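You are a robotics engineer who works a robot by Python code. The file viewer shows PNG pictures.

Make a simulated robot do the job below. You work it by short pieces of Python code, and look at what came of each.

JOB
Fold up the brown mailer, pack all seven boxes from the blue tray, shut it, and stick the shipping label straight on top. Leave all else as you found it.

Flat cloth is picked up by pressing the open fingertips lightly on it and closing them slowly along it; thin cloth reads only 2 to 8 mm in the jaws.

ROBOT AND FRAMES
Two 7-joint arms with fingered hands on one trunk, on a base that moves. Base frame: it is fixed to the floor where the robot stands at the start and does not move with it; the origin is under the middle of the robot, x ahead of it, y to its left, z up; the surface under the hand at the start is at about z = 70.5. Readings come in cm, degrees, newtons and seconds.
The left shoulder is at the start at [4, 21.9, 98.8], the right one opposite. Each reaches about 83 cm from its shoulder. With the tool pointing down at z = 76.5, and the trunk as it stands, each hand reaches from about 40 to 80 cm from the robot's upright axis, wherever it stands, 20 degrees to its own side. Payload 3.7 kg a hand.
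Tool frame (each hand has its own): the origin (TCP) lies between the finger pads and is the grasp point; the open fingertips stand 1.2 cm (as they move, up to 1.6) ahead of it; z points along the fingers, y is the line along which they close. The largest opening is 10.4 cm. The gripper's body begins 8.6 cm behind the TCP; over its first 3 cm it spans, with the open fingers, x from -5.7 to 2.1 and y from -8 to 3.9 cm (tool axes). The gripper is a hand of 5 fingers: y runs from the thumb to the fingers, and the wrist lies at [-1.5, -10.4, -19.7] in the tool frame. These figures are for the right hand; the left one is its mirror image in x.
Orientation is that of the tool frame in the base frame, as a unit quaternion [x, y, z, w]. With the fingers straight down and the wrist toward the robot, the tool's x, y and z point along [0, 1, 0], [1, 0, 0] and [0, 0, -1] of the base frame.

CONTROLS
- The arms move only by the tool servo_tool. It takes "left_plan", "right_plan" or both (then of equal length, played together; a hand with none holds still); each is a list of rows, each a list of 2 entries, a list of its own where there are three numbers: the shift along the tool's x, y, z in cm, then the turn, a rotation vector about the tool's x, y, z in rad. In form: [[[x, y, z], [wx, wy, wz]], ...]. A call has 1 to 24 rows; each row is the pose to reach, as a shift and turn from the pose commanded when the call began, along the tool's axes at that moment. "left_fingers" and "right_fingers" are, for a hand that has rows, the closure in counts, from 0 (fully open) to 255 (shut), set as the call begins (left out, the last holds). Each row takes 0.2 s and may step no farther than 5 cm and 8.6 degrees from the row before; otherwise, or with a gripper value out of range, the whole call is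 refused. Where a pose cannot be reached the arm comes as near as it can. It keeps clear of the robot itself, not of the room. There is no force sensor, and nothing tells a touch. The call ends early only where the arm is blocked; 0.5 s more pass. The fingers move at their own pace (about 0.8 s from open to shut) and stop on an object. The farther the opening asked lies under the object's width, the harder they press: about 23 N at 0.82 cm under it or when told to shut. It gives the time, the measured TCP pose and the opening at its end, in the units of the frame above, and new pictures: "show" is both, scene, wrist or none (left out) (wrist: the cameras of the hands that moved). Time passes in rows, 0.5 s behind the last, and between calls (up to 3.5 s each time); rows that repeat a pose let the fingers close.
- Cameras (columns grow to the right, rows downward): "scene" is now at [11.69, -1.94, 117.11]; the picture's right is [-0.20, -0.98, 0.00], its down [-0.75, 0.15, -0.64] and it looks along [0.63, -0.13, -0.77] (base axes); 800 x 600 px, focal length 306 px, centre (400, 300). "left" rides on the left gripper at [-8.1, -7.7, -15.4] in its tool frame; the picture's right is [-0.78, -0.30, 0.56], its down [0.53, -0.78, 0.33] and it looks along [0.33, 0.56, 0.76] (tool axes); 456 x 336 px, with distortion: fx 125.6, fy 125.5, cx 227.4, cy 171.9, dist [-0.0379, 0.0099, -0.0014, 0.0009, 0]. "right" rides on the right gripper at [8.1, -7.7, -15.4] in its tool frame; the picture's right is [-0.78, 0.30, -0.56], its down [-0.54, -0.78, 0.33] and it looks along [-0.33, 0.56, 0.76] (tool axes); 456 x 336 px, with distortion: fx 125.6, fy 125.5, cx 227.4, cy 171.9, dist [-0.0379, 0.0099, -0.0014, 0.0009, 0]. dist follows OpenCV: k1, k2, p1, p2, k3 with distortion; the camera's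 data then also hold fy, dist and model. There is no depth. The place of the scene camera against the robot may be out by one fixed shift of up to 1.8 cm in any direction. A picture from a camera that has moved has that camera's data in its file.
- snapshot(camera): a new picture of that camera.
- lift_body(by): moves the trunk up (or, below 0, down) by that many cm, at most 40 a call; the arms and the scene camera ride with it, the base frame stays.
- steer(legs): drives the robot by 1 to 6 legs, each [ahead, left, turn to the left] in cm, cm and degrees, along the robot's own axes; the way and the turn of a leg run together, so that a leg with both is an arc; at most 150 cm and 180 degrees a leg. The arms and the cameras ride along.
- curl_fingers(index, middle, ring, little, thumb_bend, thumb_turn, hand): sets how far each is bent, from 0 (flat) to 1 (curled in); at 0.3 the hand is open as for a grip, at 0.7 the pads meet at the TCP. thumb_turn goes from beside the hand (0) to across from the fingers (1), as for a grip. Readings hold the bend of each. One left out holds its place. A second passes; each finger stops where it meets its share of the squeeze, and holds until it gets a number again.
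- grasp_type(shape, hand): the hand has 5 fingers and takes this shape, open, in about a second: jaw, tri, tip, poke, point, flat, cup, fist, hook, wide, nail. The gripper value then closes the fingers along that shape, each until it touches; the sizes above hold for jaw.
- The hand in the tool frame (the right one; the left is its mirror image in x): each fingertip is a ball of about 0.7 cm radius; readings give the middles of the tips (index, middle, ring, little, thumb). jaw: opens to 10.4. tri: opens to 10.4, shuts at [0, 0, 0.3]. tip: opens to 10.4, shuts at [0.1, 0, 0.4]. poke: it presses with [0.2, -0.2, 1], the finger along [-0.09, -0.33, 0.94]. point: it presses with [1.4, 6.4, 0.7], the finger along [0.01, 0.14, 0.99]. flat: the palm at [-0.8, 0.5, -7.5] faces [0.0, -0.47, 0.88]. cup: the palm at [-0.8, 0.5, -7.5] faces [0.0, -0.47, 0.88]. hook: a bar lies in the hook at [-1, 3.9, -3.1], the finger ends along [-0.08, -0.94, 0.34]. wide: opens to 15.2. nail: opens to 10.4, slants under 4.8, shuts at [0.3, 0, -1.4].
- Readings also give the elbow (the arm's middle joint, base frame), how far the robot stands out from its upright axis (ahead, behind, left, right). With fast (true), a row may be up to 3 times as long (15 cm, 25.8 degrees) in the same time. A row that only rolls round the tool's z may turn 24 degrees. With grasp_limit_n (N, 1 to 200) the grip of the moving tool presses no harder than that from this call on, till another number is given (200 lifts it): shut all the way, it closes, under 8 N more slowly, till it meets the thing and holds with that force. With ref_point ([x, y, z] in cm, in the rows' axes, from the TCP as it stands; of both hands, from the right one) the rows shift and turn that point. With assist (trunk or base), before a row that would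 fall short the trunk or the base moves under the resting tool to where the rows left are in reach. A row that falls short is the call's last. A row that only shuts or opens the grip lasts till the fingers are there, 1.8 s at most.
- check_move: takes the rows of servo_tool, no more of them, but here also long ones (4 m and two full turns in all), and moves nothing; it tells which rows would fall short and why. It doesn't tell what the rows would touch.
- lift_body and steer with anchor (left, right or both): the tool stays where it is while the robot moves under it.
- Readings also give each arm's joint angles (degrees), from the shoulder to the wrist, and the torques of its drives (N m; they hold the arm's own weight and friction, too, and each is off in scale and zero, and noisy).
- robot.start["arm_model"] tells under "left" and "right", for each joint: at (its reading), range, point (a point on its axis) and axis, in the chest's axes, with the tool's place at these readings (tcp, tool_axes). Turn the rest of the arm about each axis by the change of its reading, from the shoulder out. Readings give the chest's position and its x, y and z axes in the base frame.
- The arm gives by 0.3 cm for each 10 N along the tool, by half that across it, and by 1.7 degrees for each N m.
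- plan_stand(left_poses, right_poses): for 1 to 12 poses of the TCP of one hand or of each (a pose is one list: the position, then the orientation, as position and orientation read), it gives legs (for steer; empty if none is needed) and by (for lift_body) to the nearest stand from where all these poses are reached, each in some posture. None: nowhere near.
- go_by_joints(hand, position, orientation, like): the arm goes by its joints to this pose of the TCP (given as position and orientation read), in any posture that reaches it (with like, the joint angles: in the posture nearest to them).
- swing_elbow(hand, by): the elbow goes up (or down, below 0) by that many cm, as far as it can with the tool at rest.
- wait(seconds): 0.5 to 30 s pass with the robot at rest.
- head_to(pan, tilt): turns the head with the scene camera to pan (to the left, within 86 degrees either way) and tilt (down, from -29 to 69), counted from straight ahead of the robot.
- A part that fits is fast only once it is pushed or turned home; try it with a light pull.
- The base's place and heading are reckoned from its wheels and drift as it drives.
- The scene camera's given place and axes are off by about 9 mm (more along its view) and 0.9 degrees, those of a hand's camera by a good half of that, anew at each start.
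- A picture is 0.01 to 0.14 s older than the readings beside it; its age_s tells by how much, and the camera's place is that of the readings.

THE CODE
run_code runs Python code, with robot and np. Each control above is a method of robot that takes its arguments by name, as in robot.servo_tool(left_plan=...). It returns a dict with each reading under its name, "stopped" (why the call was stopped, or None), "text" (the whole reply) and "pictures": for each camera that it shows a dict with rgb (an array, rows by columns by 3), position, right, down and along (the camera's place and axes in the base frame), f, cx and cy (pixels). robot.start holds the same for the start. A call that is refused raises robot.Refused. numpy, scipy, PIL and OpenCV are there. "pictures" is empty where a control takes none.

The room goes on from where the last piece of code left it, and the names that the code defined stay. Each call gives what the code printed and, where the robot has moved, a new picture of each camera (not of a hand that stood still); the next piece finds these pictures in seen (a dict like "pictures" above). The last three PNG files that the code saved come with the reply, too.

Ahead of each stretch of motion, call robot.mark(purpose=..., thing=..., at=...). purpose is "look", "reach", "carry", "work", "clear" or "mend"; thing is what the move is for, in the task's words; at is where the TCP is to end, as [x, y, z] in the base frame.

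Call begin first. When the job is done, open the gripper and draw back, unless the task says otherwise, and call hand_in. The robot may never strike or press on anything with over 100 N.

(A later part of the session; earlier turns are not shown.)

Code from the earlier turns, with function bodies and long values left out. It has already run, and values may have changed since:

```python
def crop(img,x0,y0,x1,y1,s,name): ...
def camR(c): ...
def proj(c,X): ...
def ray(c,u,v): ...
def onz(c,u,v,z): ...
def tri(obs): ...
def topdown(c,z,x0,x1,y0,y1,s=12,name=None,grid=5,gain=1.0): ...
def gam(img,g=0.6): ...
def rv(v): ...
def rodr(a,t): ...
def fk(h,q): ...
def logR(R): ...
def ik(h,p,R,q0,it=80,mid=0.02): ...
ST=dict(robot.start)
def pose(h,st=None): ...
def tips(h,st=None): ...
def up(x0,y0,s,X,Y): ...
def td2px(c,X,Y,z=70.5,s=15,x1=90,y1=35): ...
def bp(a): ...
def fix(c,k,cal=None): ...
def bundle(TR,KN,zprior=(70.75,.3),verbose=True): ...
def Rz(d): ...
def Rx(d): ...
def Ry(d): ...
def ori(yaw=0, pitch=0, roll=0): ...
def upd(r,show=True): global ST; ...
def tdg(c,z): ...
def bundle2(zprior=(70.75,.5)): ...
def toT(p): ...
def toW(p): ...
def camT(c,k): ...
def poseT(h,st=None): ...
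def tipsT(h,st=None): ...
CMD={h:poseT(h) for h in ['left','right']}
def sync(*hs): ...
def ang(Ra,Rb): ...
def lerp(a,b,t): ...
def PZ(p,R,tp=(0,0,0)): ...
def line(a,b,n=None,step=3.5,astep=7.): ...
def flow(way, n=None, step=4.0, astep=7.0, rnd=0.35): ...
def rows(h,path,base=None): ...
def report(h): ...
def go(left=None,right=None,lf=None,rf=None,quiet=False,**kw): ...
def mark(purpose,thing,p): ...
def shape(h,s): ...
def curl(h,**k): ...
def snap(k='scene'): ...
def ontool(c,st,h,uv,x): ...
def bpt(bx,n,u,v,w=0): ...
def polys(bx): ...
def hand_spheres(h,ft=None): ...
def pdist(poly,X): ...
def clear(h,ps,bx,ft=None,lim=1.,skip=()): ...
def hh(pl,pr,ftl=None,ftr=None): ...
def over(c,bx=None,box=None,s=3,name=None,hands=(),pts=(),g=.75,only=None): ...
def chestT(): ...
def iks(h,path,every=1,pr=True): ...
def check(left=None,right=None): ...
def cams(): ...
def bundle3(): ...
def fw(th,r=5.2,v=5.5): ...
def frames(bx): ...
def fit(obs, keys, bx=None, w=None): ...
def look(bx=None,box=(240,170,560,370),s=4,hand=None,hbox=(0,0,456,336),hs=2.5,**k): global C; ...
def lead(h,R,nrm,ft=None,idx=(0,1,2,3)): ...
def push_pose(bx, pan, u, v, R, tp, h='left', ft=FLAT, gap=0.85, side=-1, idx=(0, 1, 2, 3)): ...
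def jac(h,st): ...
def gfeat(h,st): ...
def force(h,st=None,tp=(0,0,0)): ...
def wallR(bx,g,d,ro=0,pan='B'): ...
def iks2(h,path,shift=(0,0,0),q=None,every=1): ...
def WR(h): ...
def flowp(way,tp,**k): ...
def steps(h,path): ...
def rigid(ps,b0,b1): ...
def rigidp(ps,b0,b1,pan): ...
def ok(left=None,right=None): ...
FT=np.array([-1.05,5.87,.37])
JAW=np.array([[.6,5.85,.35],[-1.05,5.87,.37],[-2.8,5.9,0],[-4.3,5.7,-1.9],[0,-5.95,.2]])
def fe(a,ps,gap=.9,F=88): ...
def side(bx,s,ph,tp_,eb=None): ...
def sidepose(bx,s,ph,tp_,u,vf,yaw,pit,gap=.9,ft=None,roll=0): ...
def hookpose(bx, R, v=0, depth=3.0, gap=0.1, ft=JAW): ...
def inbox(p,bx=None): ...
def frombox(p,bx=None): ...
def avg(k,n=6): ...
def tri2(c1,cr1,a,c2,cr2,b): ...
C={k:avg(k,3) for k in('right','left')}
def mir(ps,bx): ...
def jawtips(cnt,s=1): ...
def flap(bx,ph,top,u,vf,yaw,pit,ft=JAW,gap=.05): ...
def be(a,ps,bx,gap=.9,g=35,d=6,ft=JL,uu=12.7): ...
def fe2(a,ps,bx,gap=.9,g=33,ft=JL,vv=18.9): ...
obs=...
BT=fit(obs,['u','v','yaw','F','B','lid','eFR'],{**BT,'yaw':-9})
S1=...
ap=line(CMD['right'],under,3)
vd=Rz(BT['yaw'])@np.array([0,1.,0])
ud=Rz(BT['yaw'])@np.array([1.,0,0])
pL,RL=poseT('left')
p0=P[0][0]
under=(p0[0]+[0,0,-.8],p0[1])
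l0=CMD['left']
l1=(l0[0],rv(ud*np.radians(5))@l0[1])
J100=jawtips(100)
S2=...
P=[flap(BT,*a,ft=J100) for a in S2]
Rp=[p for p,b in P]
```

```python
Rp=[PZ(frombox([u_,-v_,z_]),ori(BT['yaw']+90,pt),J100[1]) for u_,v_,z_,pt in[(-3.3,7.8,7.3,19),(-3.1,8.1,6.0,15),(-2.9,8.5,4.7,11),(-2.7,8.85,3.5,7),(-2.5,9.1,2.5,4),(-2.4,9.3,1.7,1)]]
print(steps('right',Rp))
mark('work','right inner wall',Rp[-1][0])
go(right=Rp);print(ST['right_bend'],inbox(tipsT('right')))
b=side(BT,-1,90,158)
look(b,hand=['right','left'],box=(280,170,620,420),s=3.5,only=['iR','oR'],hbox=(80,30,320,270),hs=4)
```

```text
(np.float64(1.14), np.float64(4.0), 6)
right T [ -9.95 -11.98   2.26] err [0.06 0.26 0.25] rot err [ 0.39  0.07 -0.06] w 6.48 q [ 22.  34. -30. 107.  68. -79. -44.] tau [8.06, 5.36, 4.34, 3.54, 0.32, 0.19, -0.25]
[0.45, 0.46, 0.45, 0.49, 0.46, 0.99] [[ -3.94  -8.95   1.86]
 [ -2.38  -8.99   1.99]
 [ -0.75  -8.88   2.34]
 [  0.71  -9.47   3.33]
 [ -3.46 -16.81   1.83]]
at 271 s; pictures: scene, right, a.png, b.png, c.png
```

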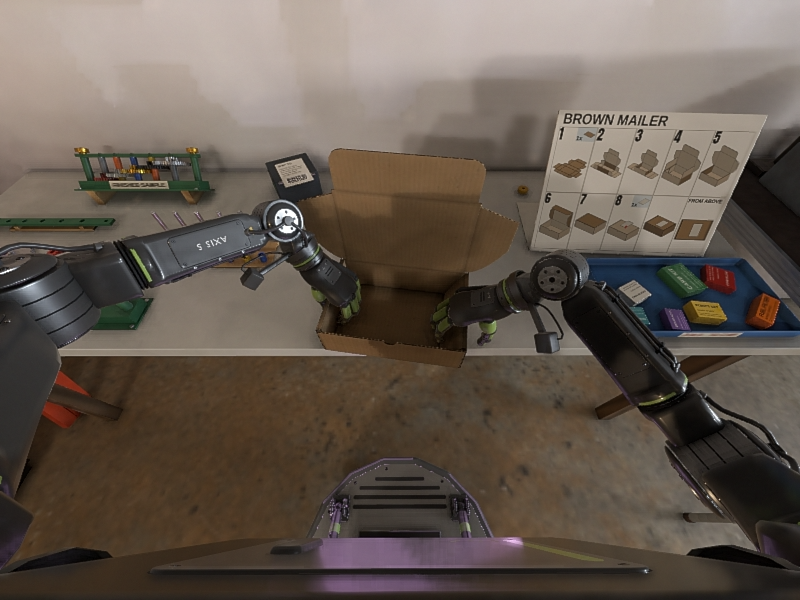

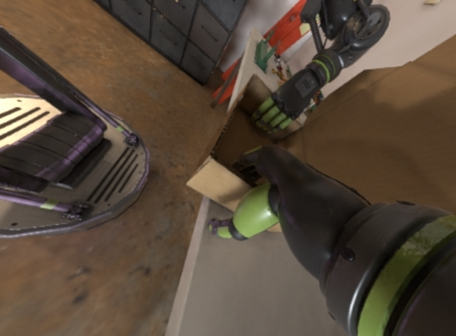

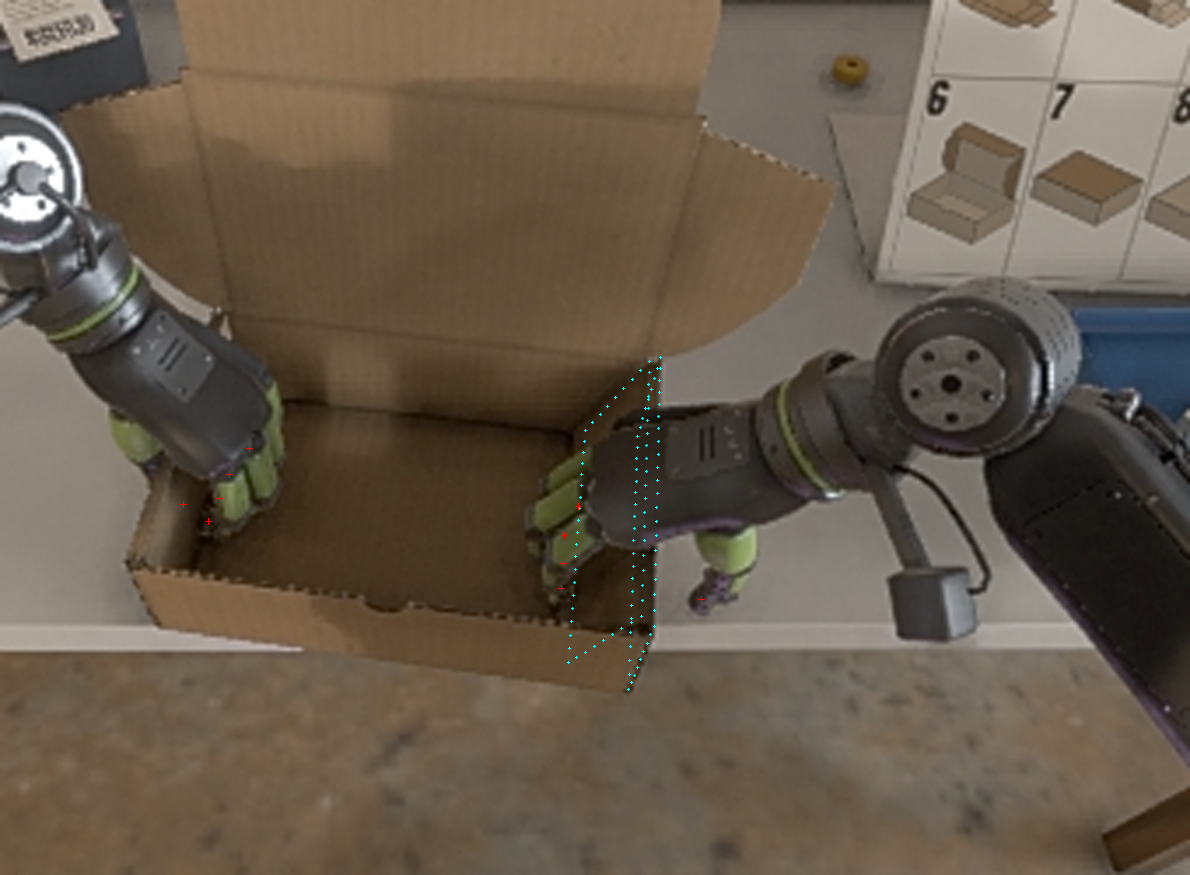

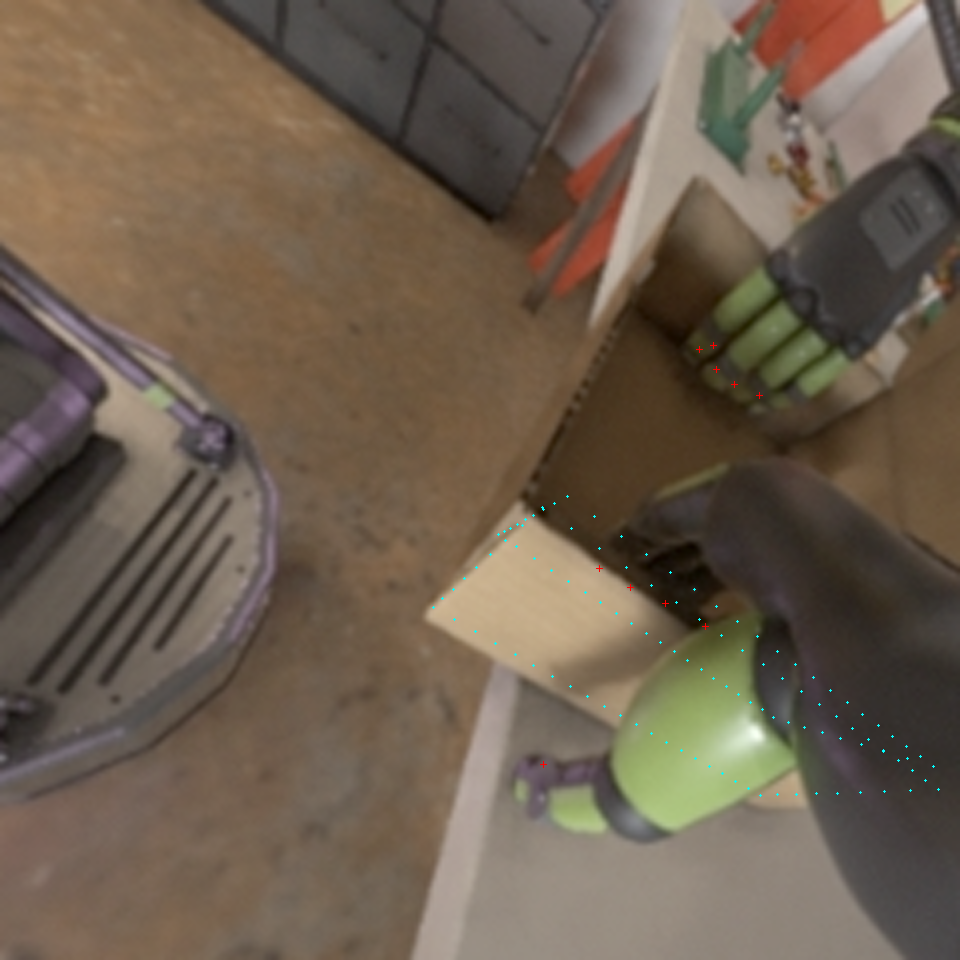

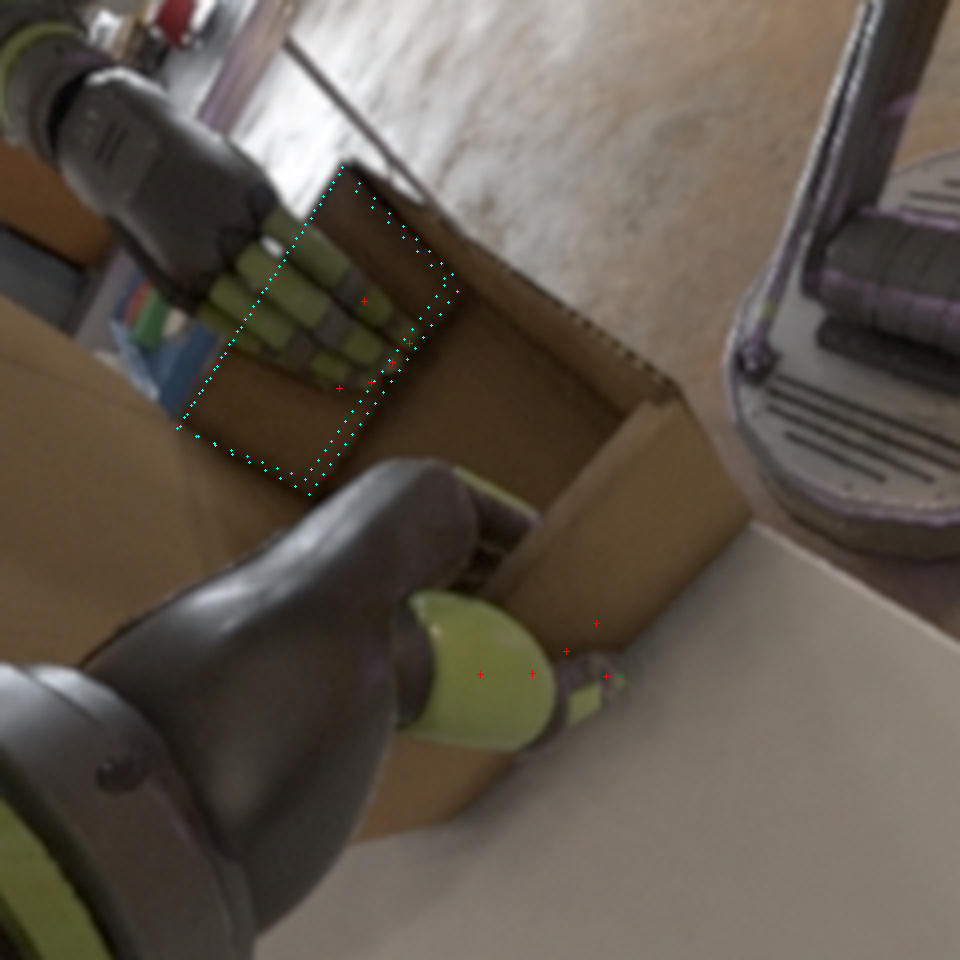

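```python
r=curl('right',index=.8,middle=.8,ring=.8,thumb_bend=.75)
r=upd(robot.wait(seconds=1))
print(ST['right_bend'],ST['right_fingertips'],ST['right_gripper_width']);print(inbox(tipsT('right')));report('right')
b=side(BT,-1,90,180)
look(b,hand=['right','left'],box=(280,170,620,420),s=3.5,only=['iR','oR'],hbox=(80,30,320,270),hs=4)
```

```text
right [0.55, 0.57, 0.57, 0.49, 0.75, 1.0] [[0.77, 2.53, 0.45], [-1.12, 2.55, 0.32], [-2.98, 2.49, -0.04], [-4.21, 3.43, -1.07], [0.36, -0.73, 0.43]]
[0.58, 0.6, 0.6, 0.49, 0.74, 1.0] [[0.85, 2.16, 0.34], [-1.19, 2.2, 0.21], [-2.99, 2.25, -0.1], [-4.24, 3.37, -0.96], [0.19, -0.51, 0.28]] 1.27
[[ -4.28 -11.2    1.75]
 [ -2.24 -11.16   1.87]
 [ -0.43 -11.12   2.17]
 [  0.82 -10.01   3.05]
 [ -3.62 -13.87   1.76]]
right T [-10.   -12.45   2.05] err [ 0.01 -0.22  0.04] rot err [-0.05  0.25 -0.06] w 1.27 q [ 22.  34. -30. 107.  68. -80. -44.] tau [9.79, 1.66, 3.96, 5.21, 1.13, 1.73, -0.18]
at 273 s; pictures: scene, right, a.png, b.png, c.png
```

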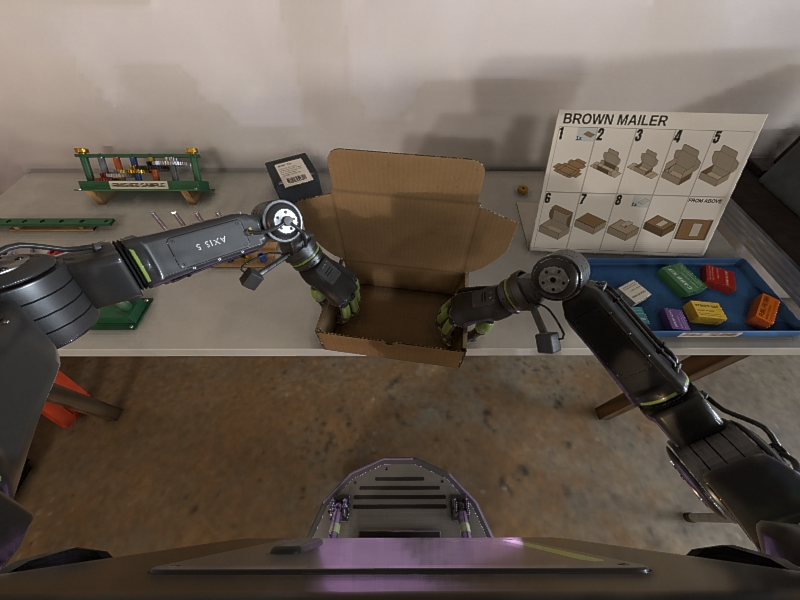

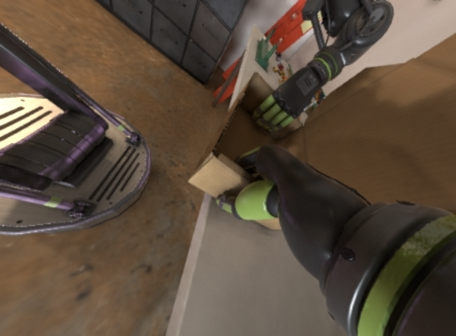

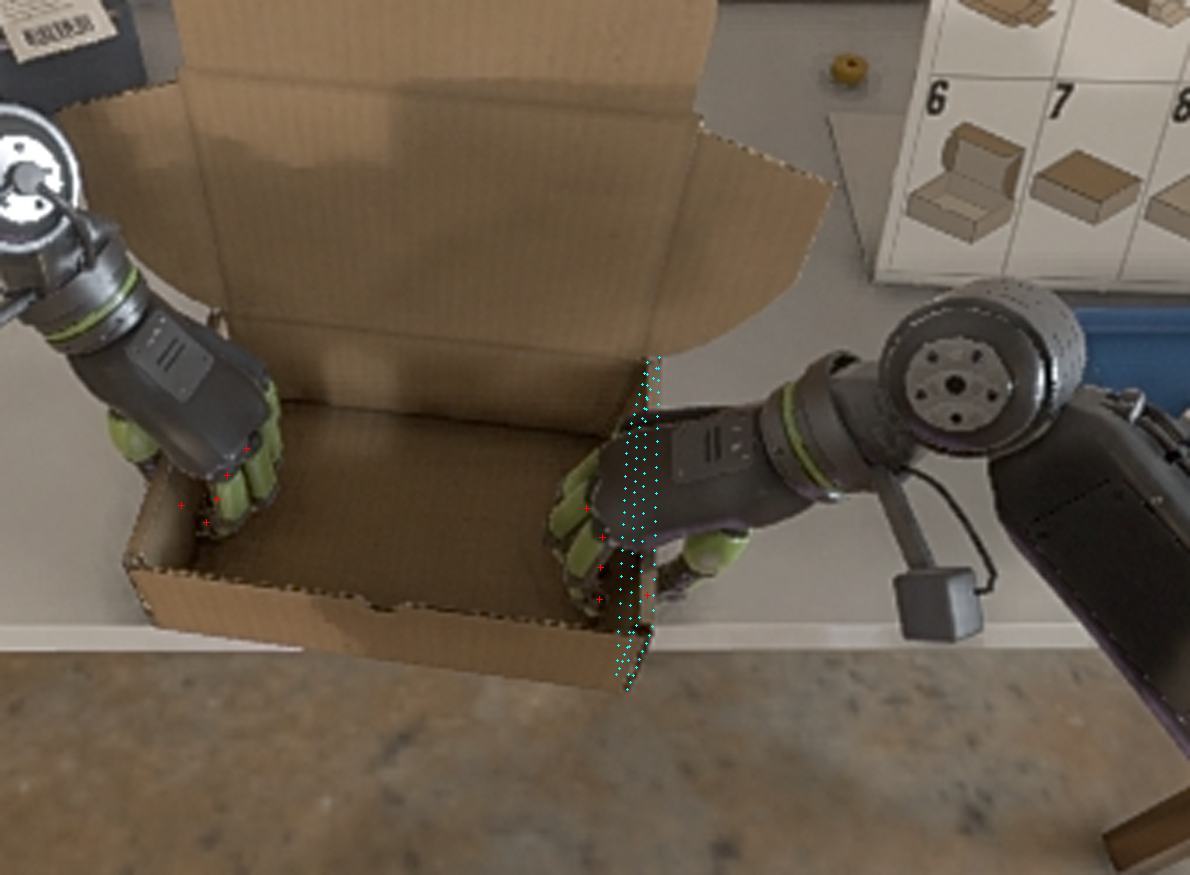

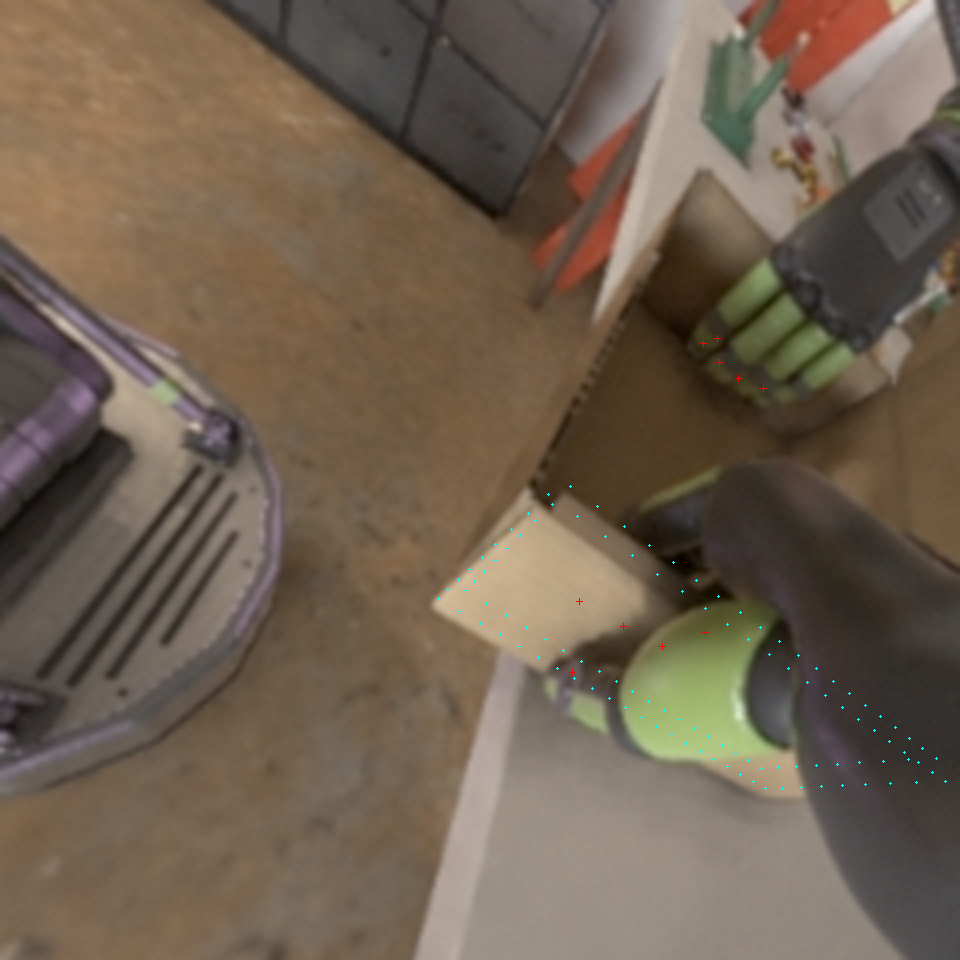

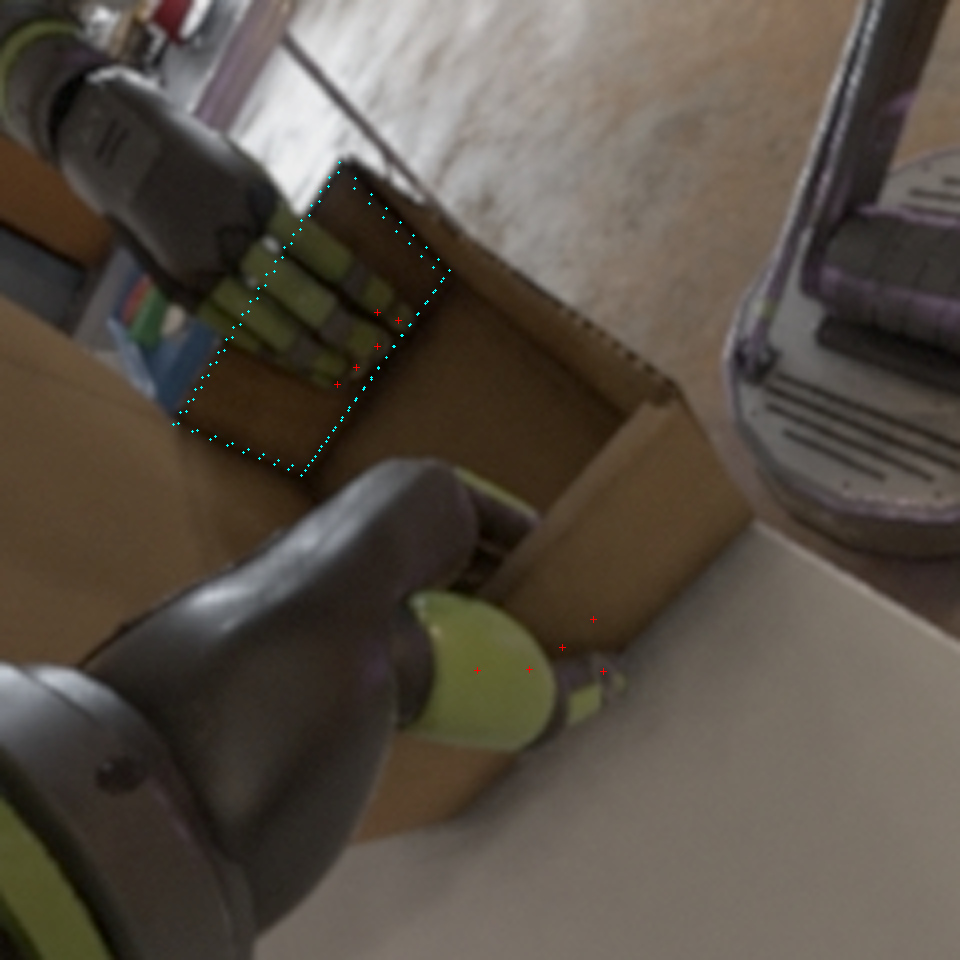

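```python
r=upd(robot.wait(seconds=.5))
print(ST['right_bend'],ST['right_fingertips'],ST['right_gripper_width']);print(inbox(tipsT('right')));report('right')
```

```text
[0.59, 0.6, 0.6, 0.49, 0.74, 1.0] [[0.85, 2.16, 0.34], [-1.19, 2.2, 0.21], [-3.04, 2.13, -0.02], [-4.24, 3.37, -0.96], [0.19, -0.51, 0.28]] 1.27
[[ -4.27 -11.21   1.74]
 [ -2.23 -11.17   1.86]
 [ -0.37 -11.25   2.08]
 [  0.83 -10.02   3.04]
 [ -3.61 -13.88   1.75]]
right T [ -9.99 -12.46   2.04] err [ 0.02 -0.23  0.03] rot err [-0.05  0.25 -0.06] w 1.27 q [ 22.  34. -30. 107.  68. -80. -44.] tau [9.8, 1.51, 4.0, 5.39, 1.16, 1.74, -0.18]
at 274 s; pictures: scene
```

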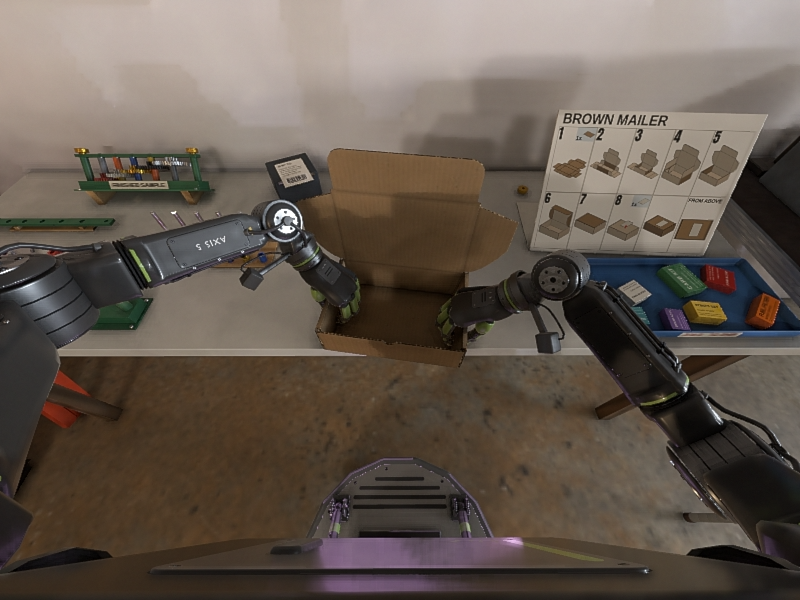

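```python
c0=CMD['right'];c1=(c0[0]-vd*1.1+[0,0,.3],c0[1])
mark('work','right inner wall',c1[0])
go(right=line(c0,c1,3)+[c1]);report('left')
print(ST['right_bend'],ST['right_fingertips'],ST['right_gripper_width']);print(inbox(tipsT('right')),inbox(tipsT('left')))
look(b,hand=['right','left'],box=(280,170,620,420),s=3.5,only=['iR','oR','F'],hbox=(80,30,320,270),hs=4)
```

```text
right T [-10.02 -12.72   2.4 ] err [0.15 0.6  0.09] rot err [0.63 0.15 0.05] w 1.03 q [ 22.  35. -29. 107.  69. -79. -45.] tau [9.13, 7.41, 5.73, 3.68, -0.1, -0.43, -0.27]
left T [-3.86 13.55  1.19] err [0.11 0.04 0.79] rot err [-0.44 -0.23  0.32] w 1.0 q [ 69.  35. -88.  79. -75.  68. 103.] tau [9.66, 1.87, 2.44, 1.32, -0.98, 0.37, -0.28]
[0.62, 0.63, 0.63, 0.48, 0.79, 1.0] [[0.86, 1.9, 0.27], [-1.17, 1.83, 0.02], [-3.02, 1.84, -0.22], [-4.22, 3.64, -1.1], [-0.41, -0.3, -0.09]] 1.03
[[ -4.27 -11.73   2.19]
 [ -2.24 -11.8    2.43]
 [ -0.38 -11.8    2.66]
 [  0.82 -10.02   3.58]
 [ -2.99 -13.94   2.48]] [[-2.03 12.18  0.93]
 [-0.3  12.    0.86]
 [ 1.35 11.73  1.09]
 [ 2.67 10.69  2.27]
 [-1.1  14.01  0.99]]
at 275 s; pictures: scene, right, a.png, b.png, c.png
```

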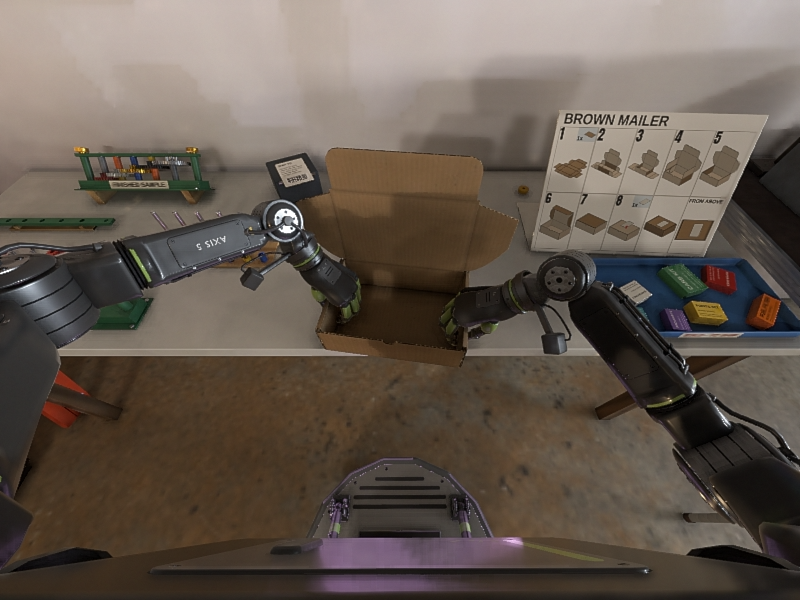

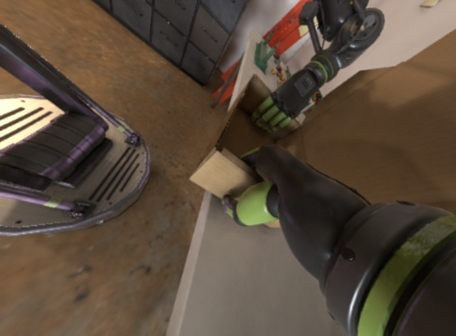

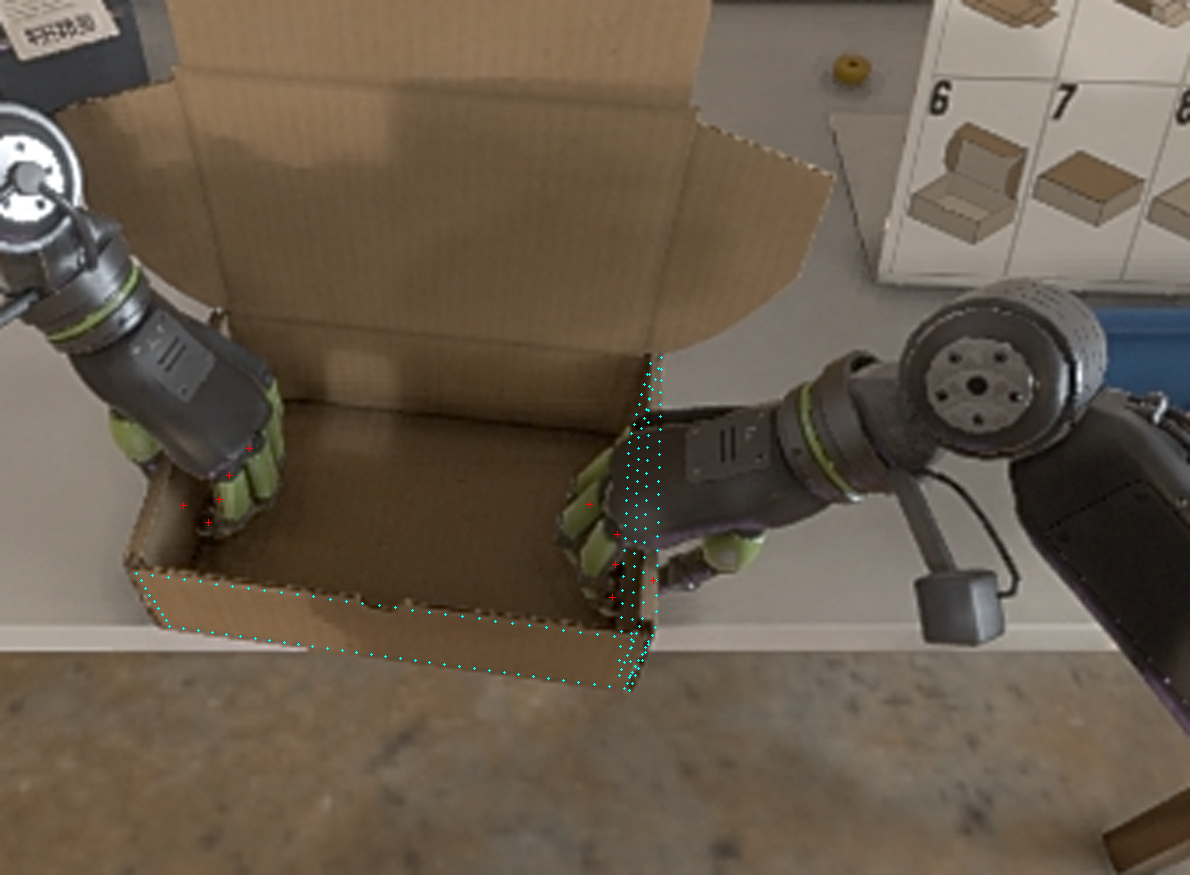

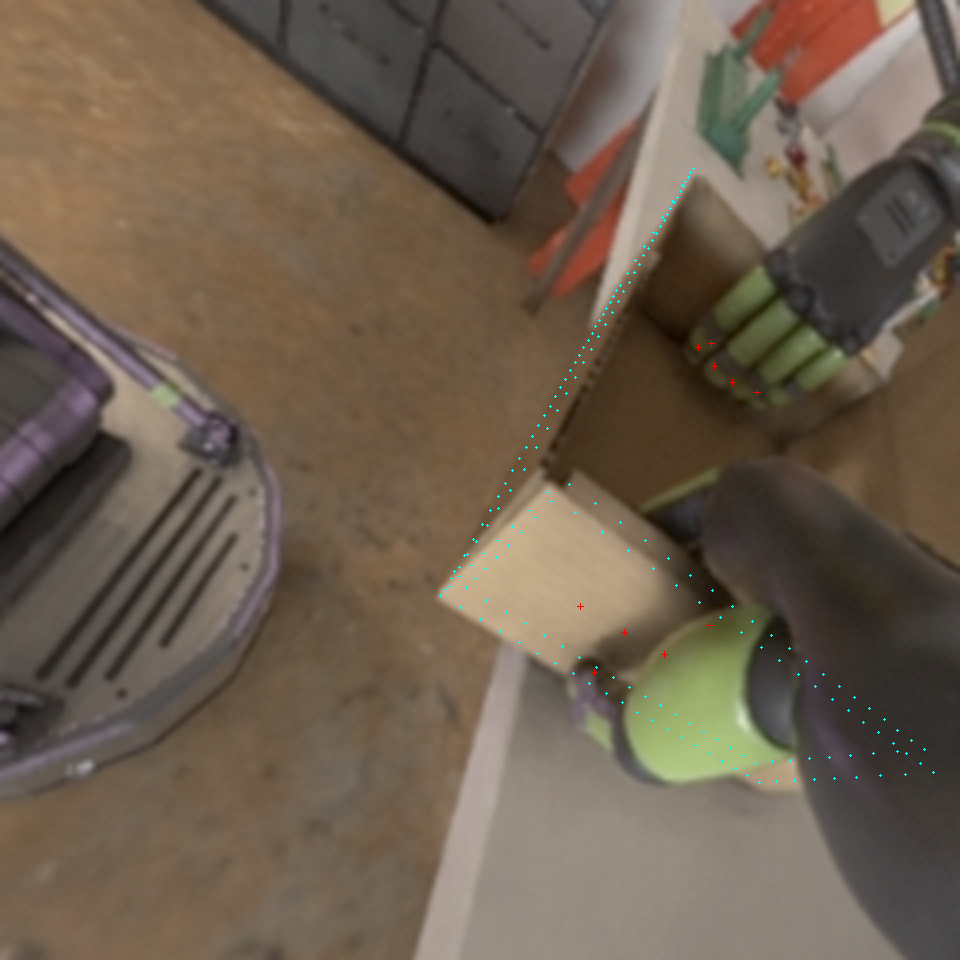

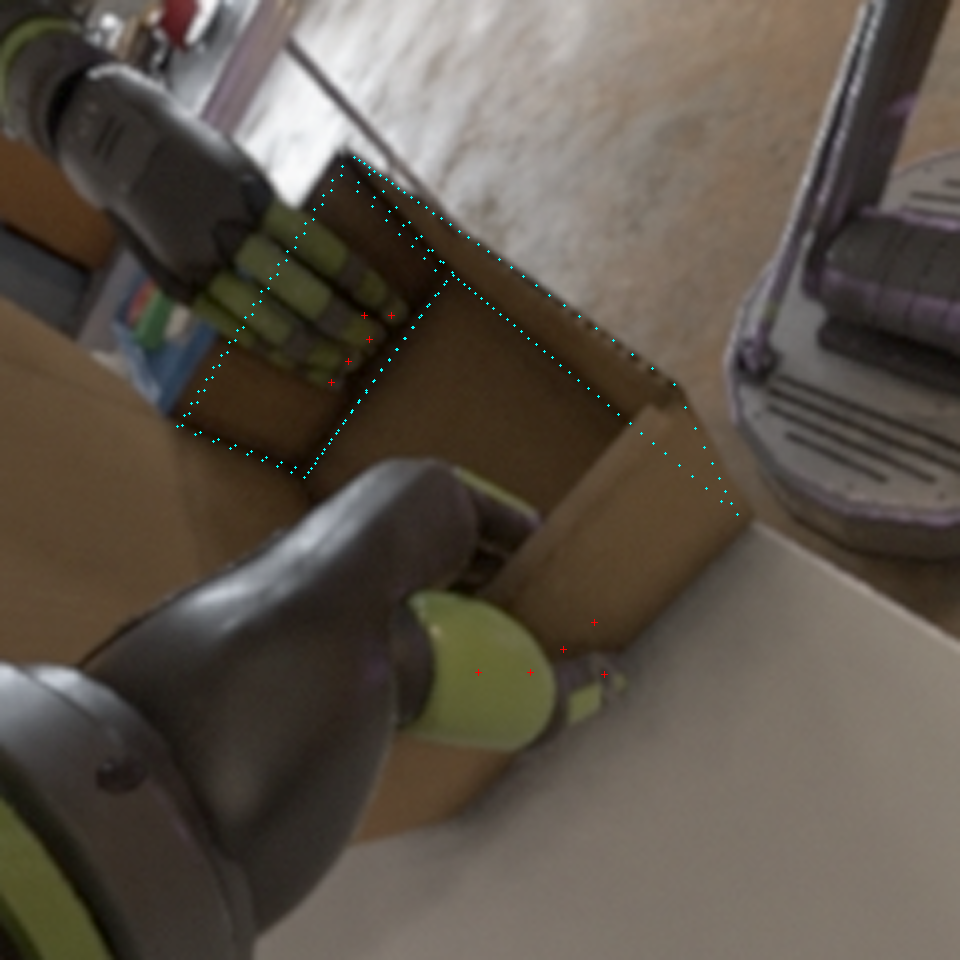

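```python
c0=CMD['right'];c1=(c0[0]+vd*.25+[0,0,-.55],c0[1])
go(right=line(c0,c1,2))
print(ST['right_bend'],ST['right_fingertips'],ST['right_gripper_width']);print(inbox(tipsT('right')))
r=curl('right',index=.8,middle=.8,ring=.8,little=.8)
r=upd(robot.wait(seconds=.5));report('right')
print(ST['right_bend'],ST['right_fingertips'],ST['right_gripper_width']);print(inbox(tipsT('right')),inbox(tipsT('left')))
C={k:avg(k,3) for k in('scene','right','left')}
over(C['right'],None,(170,130,290,250),8,'a.png',g=.7)
over(C['scene'],None,(420,260,500,375),8,'b.png',g=.6)
over(C['left'],None,(110,55,220,165),9,'c.png',g=.45);
```

```text
right T [-10.17 -12.89   1.99] err [-0.04  0.18  0.23] rot err [0.29 0.2  0.17] w 0.72 q [ 21.  35. -30. 107.  69. -79. -45.] tau [9.26, 4.71, 4.17, 3.76, 0.2, 0.48, -0.2]
[0.62, 0.63, 0.63, 0.48, 0.74, 1.0] [[1.06, 1.81, 0.35], [-0.92, 1.82, 0.1], [-2.98, 1.75, -0.27], [-4.22, 3.64, -1.1], [-0.14, -0.07, 0.19]] 0.72
[[ -4.6  -12.01   1.68]
 [ -2.62 -12.     1.93]
 [ -0.56 -12.07   2.29]
 [  0.68 -10.2    3.15]
 [ -3.39 -13.89   1.8 ]]
right [0.62, 0.66, 0.66, 0.63, 0.73, 1.0] [[0.48, 1.55, 0.48], [-1.11, 1.54, 0.13], [-2.83, 1.55, -0.32], [-4.39, 1.38, -0.82], [0.1, -0.27, 0.23]]
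right T [-10.14 -12.79   1.92] err [-0.    0.29  0.16] rot err [0.3  0.3  1.09] w 0.47 q [ 22.  34. -30. 106.  70. -79. -46.] tau [8.9, 7.11, 5.36, 2.79, -0.3, 0.2, 0.05]
[0.61, 0.66, 0.66, 0.64, 0.73, 1.0] [[0.39, 1.59, 0.6], [-1.11, 1.54, 0.13], [-2.83, 1.55, -0.32], [-4.31, 1.47, -0.87], [0.11, -0.29, 0.1]] 0.47
[[ -3.94 -12.12   1.36]
 [ -2.43 -12.15   1.82]
 [ -0.71 -12.12   2.26]
 [  0.77 -12.18   2.8 ]
 [ -3.62 -14.     1.81]] [[-1.99 12.    1.03]
 [-0.22 11.87  0.9 ]
 [ 1.43 11.59  1.13]
 [ 2.75 10.55  2.31]
 [-0.91 13.86  1.03]]
at 277 s; pictures: scene, right, a.png, b.png, c.png
```

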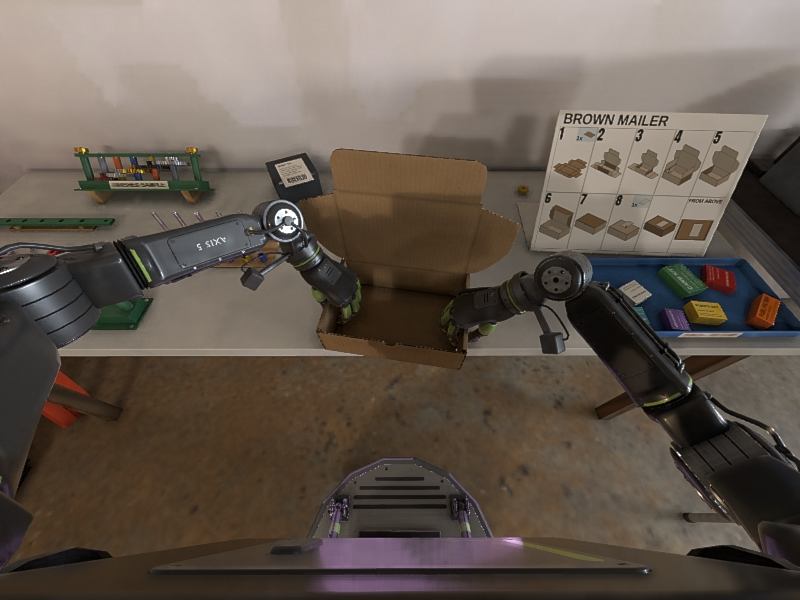

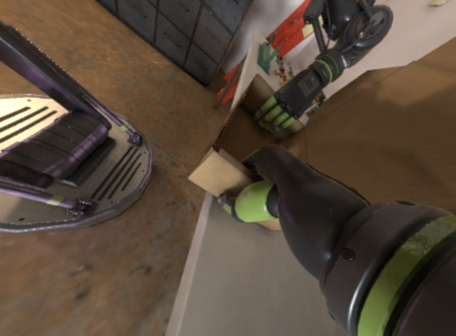

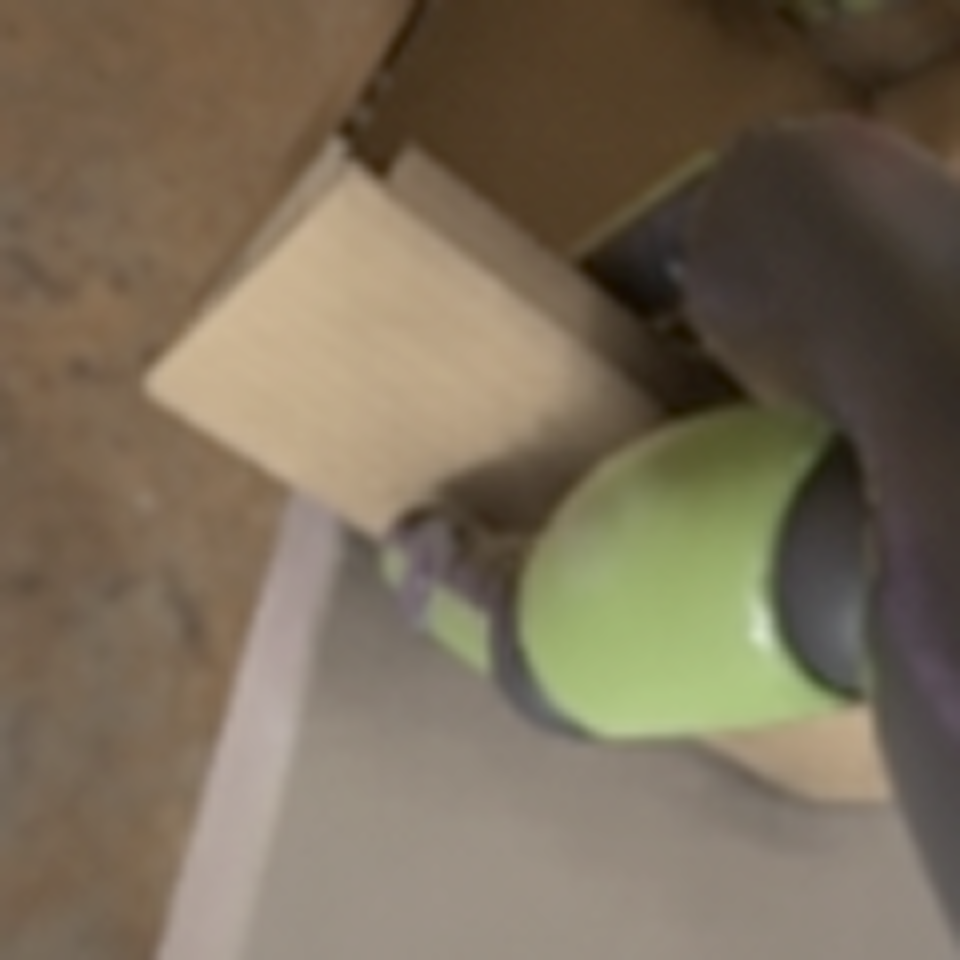

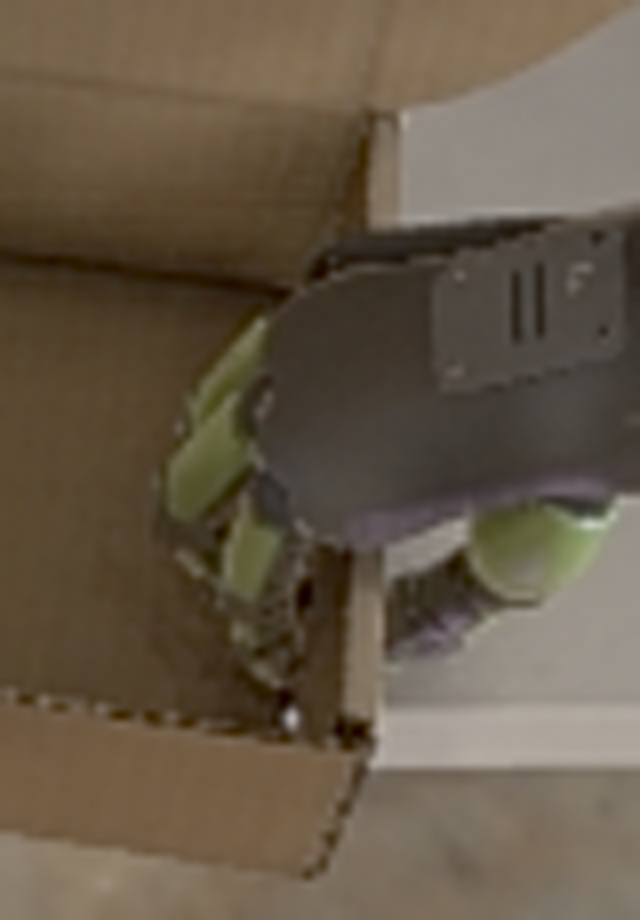

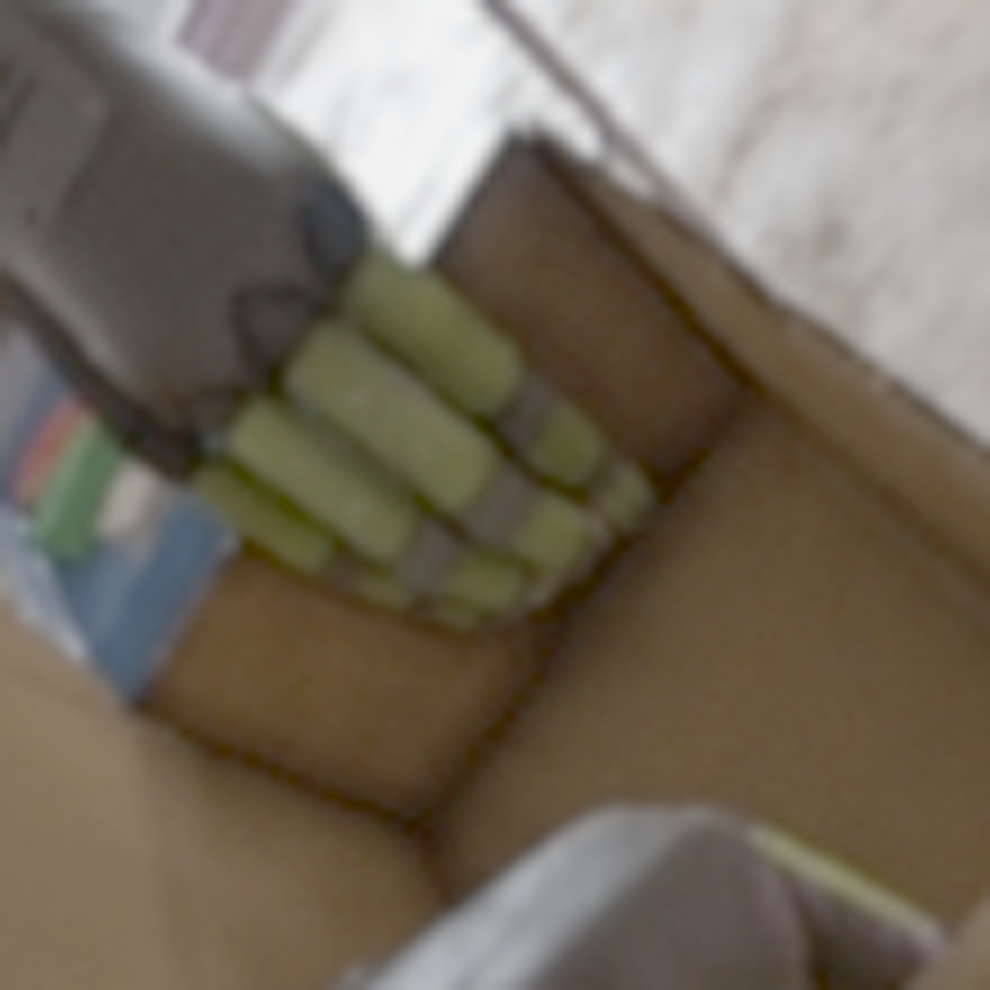

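```python
obs=[(C['scene'],(420,260,8),[('oR',-8.65,-21.05,372,740),('sR',-8.3,-21.7,343,718),('sR',8.3,-21.7,372,115),('oR',8.75,-21.05,400,113),('base',-8.65,-13.2,322,873)]),
(C['scene'],(0,0,1),[('wR',30.2,-18.9,521,224),('base',-8.65,13.2,326,349)]),
(C['right'],(170,130,8),[('oR',-8.65,-21.05,353,168),('sR',-8.3,-21.7,410,148),('sR',-8.3,-21.05,383,183),('base',-8.65,-13.3,145,383),('F',-16.35,-12.9,338,140)])]
BT=fit(obs,['u','v','yaw','oR','sR','z','F'],{**BT,'oR':90,'sR':80});BT['iR']=180-BT['sR']
print(inbox(tipsT('right')),inbox(bpt(BT,'iR',0,-21.7)))
over(C['right'],BT,(170,130,290,250),8,'a.png',g=.7,only=['oR','sR']);
```

```text
{'u': -4.82, 'v': 0.09, 'yaw': -9.01, 'oR': 90.42, 'sR': 80.58, 'z': -0.23, 'F': 87.12} rms 0.55 max 1.5
[[ -3.68 -11.96   1.59]
 [ -2.17 -11.97   2.05]
 [ -0.45 -11.92   2.49]
 [  1.03 -11.96   3.03]
 [ -3.34 -13.84   2.04]] [ -0.   -12.5    7.95]
at 277 s; pictures: a.png
```

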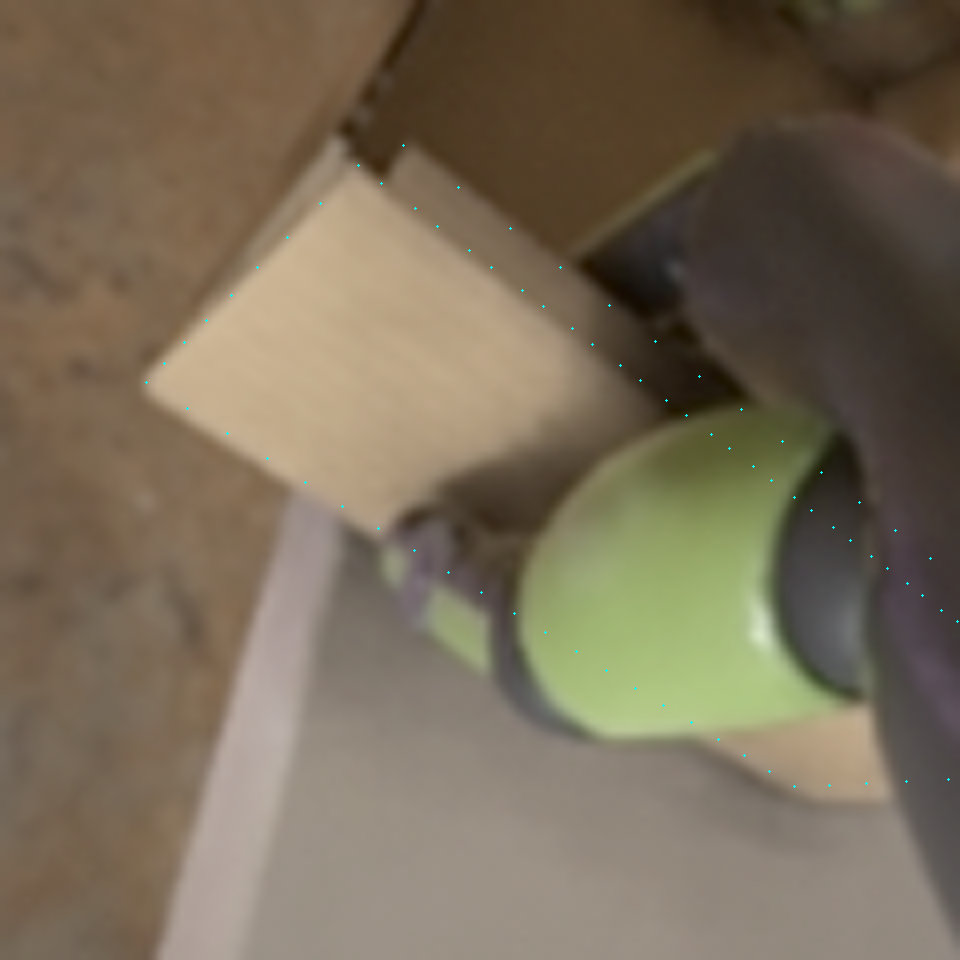

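```python
BT['z']=0.
J80=jawtips(80);Rp_=ori(BT['yaw']+90,-4)
c0=CMD['right'];c0=(c0[0]+vd*.25+[0,0,.15],c0[1])
e=PZ(frombox([0,-12.75,9.7]),Rp_,J80[1])
w=[c0,(c0[0]+[0,0,8.2],c0[1]),(e[0]+[0,0,.8],Rp_),e]
path=[c0]+flow(w,step=3.2)
for p in path: print(inbox(p[0]+p[1]@J80[1]).round(1),clear('right',p,BT,J80,.8))
mark('reach','top of mailer right wall',e[0])
go(right=path,rf=80);print(inbox(tipsT('right')))
C={k:avg(k,3) for k in('scene','right','left')}
over(C['right'],BT,(170,110,290,230),8,'a.png',g=.7,only=['sR'],hands=['right'])
over(C['scene'],BT,(420,260,500,375),8,'b.png',g=.6,only=['sR'],hands=['right'])
over(C['left'],None,(110,55,220,165),9,'c.png',g=.45);
```

```text
[-2.2 -9.3  1.6] ['eFR/idxP 0.8', 'sR/idxP 0.6', 'iR/idxP 0.6', 'table/th 0.8']
[-2.2 -9.3  3.8] []
[-2.2 -9.3  6.9] []
[-1.8 -9.9  9.7] []
[ -0.4 -12.1  10.3] []
[ -0.  -12.8   9.7] []
right T [ -8.69 -16.54  10.59] err [-0.16 -0.05  0.22] rot err [ 0.22  0.03 -0.12] w 7.2 q [ 33.  38. -27. 111.  75. -91. -36.] tau [9.71, 4.95, 4.91, 3.5, 0.56, 0.52, -0.21]
[[ -1.82 -12.81   9.93]
 [ -0.07 -12.76   9.99]
 [  1.61 -12.74  10.26]
 [  3.09 -12.51  11.6 ]
 [ -1.25 -21.3   10.5 ]]
at 280 s; pictures: scene, right, a.png, b.png, c.png
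```

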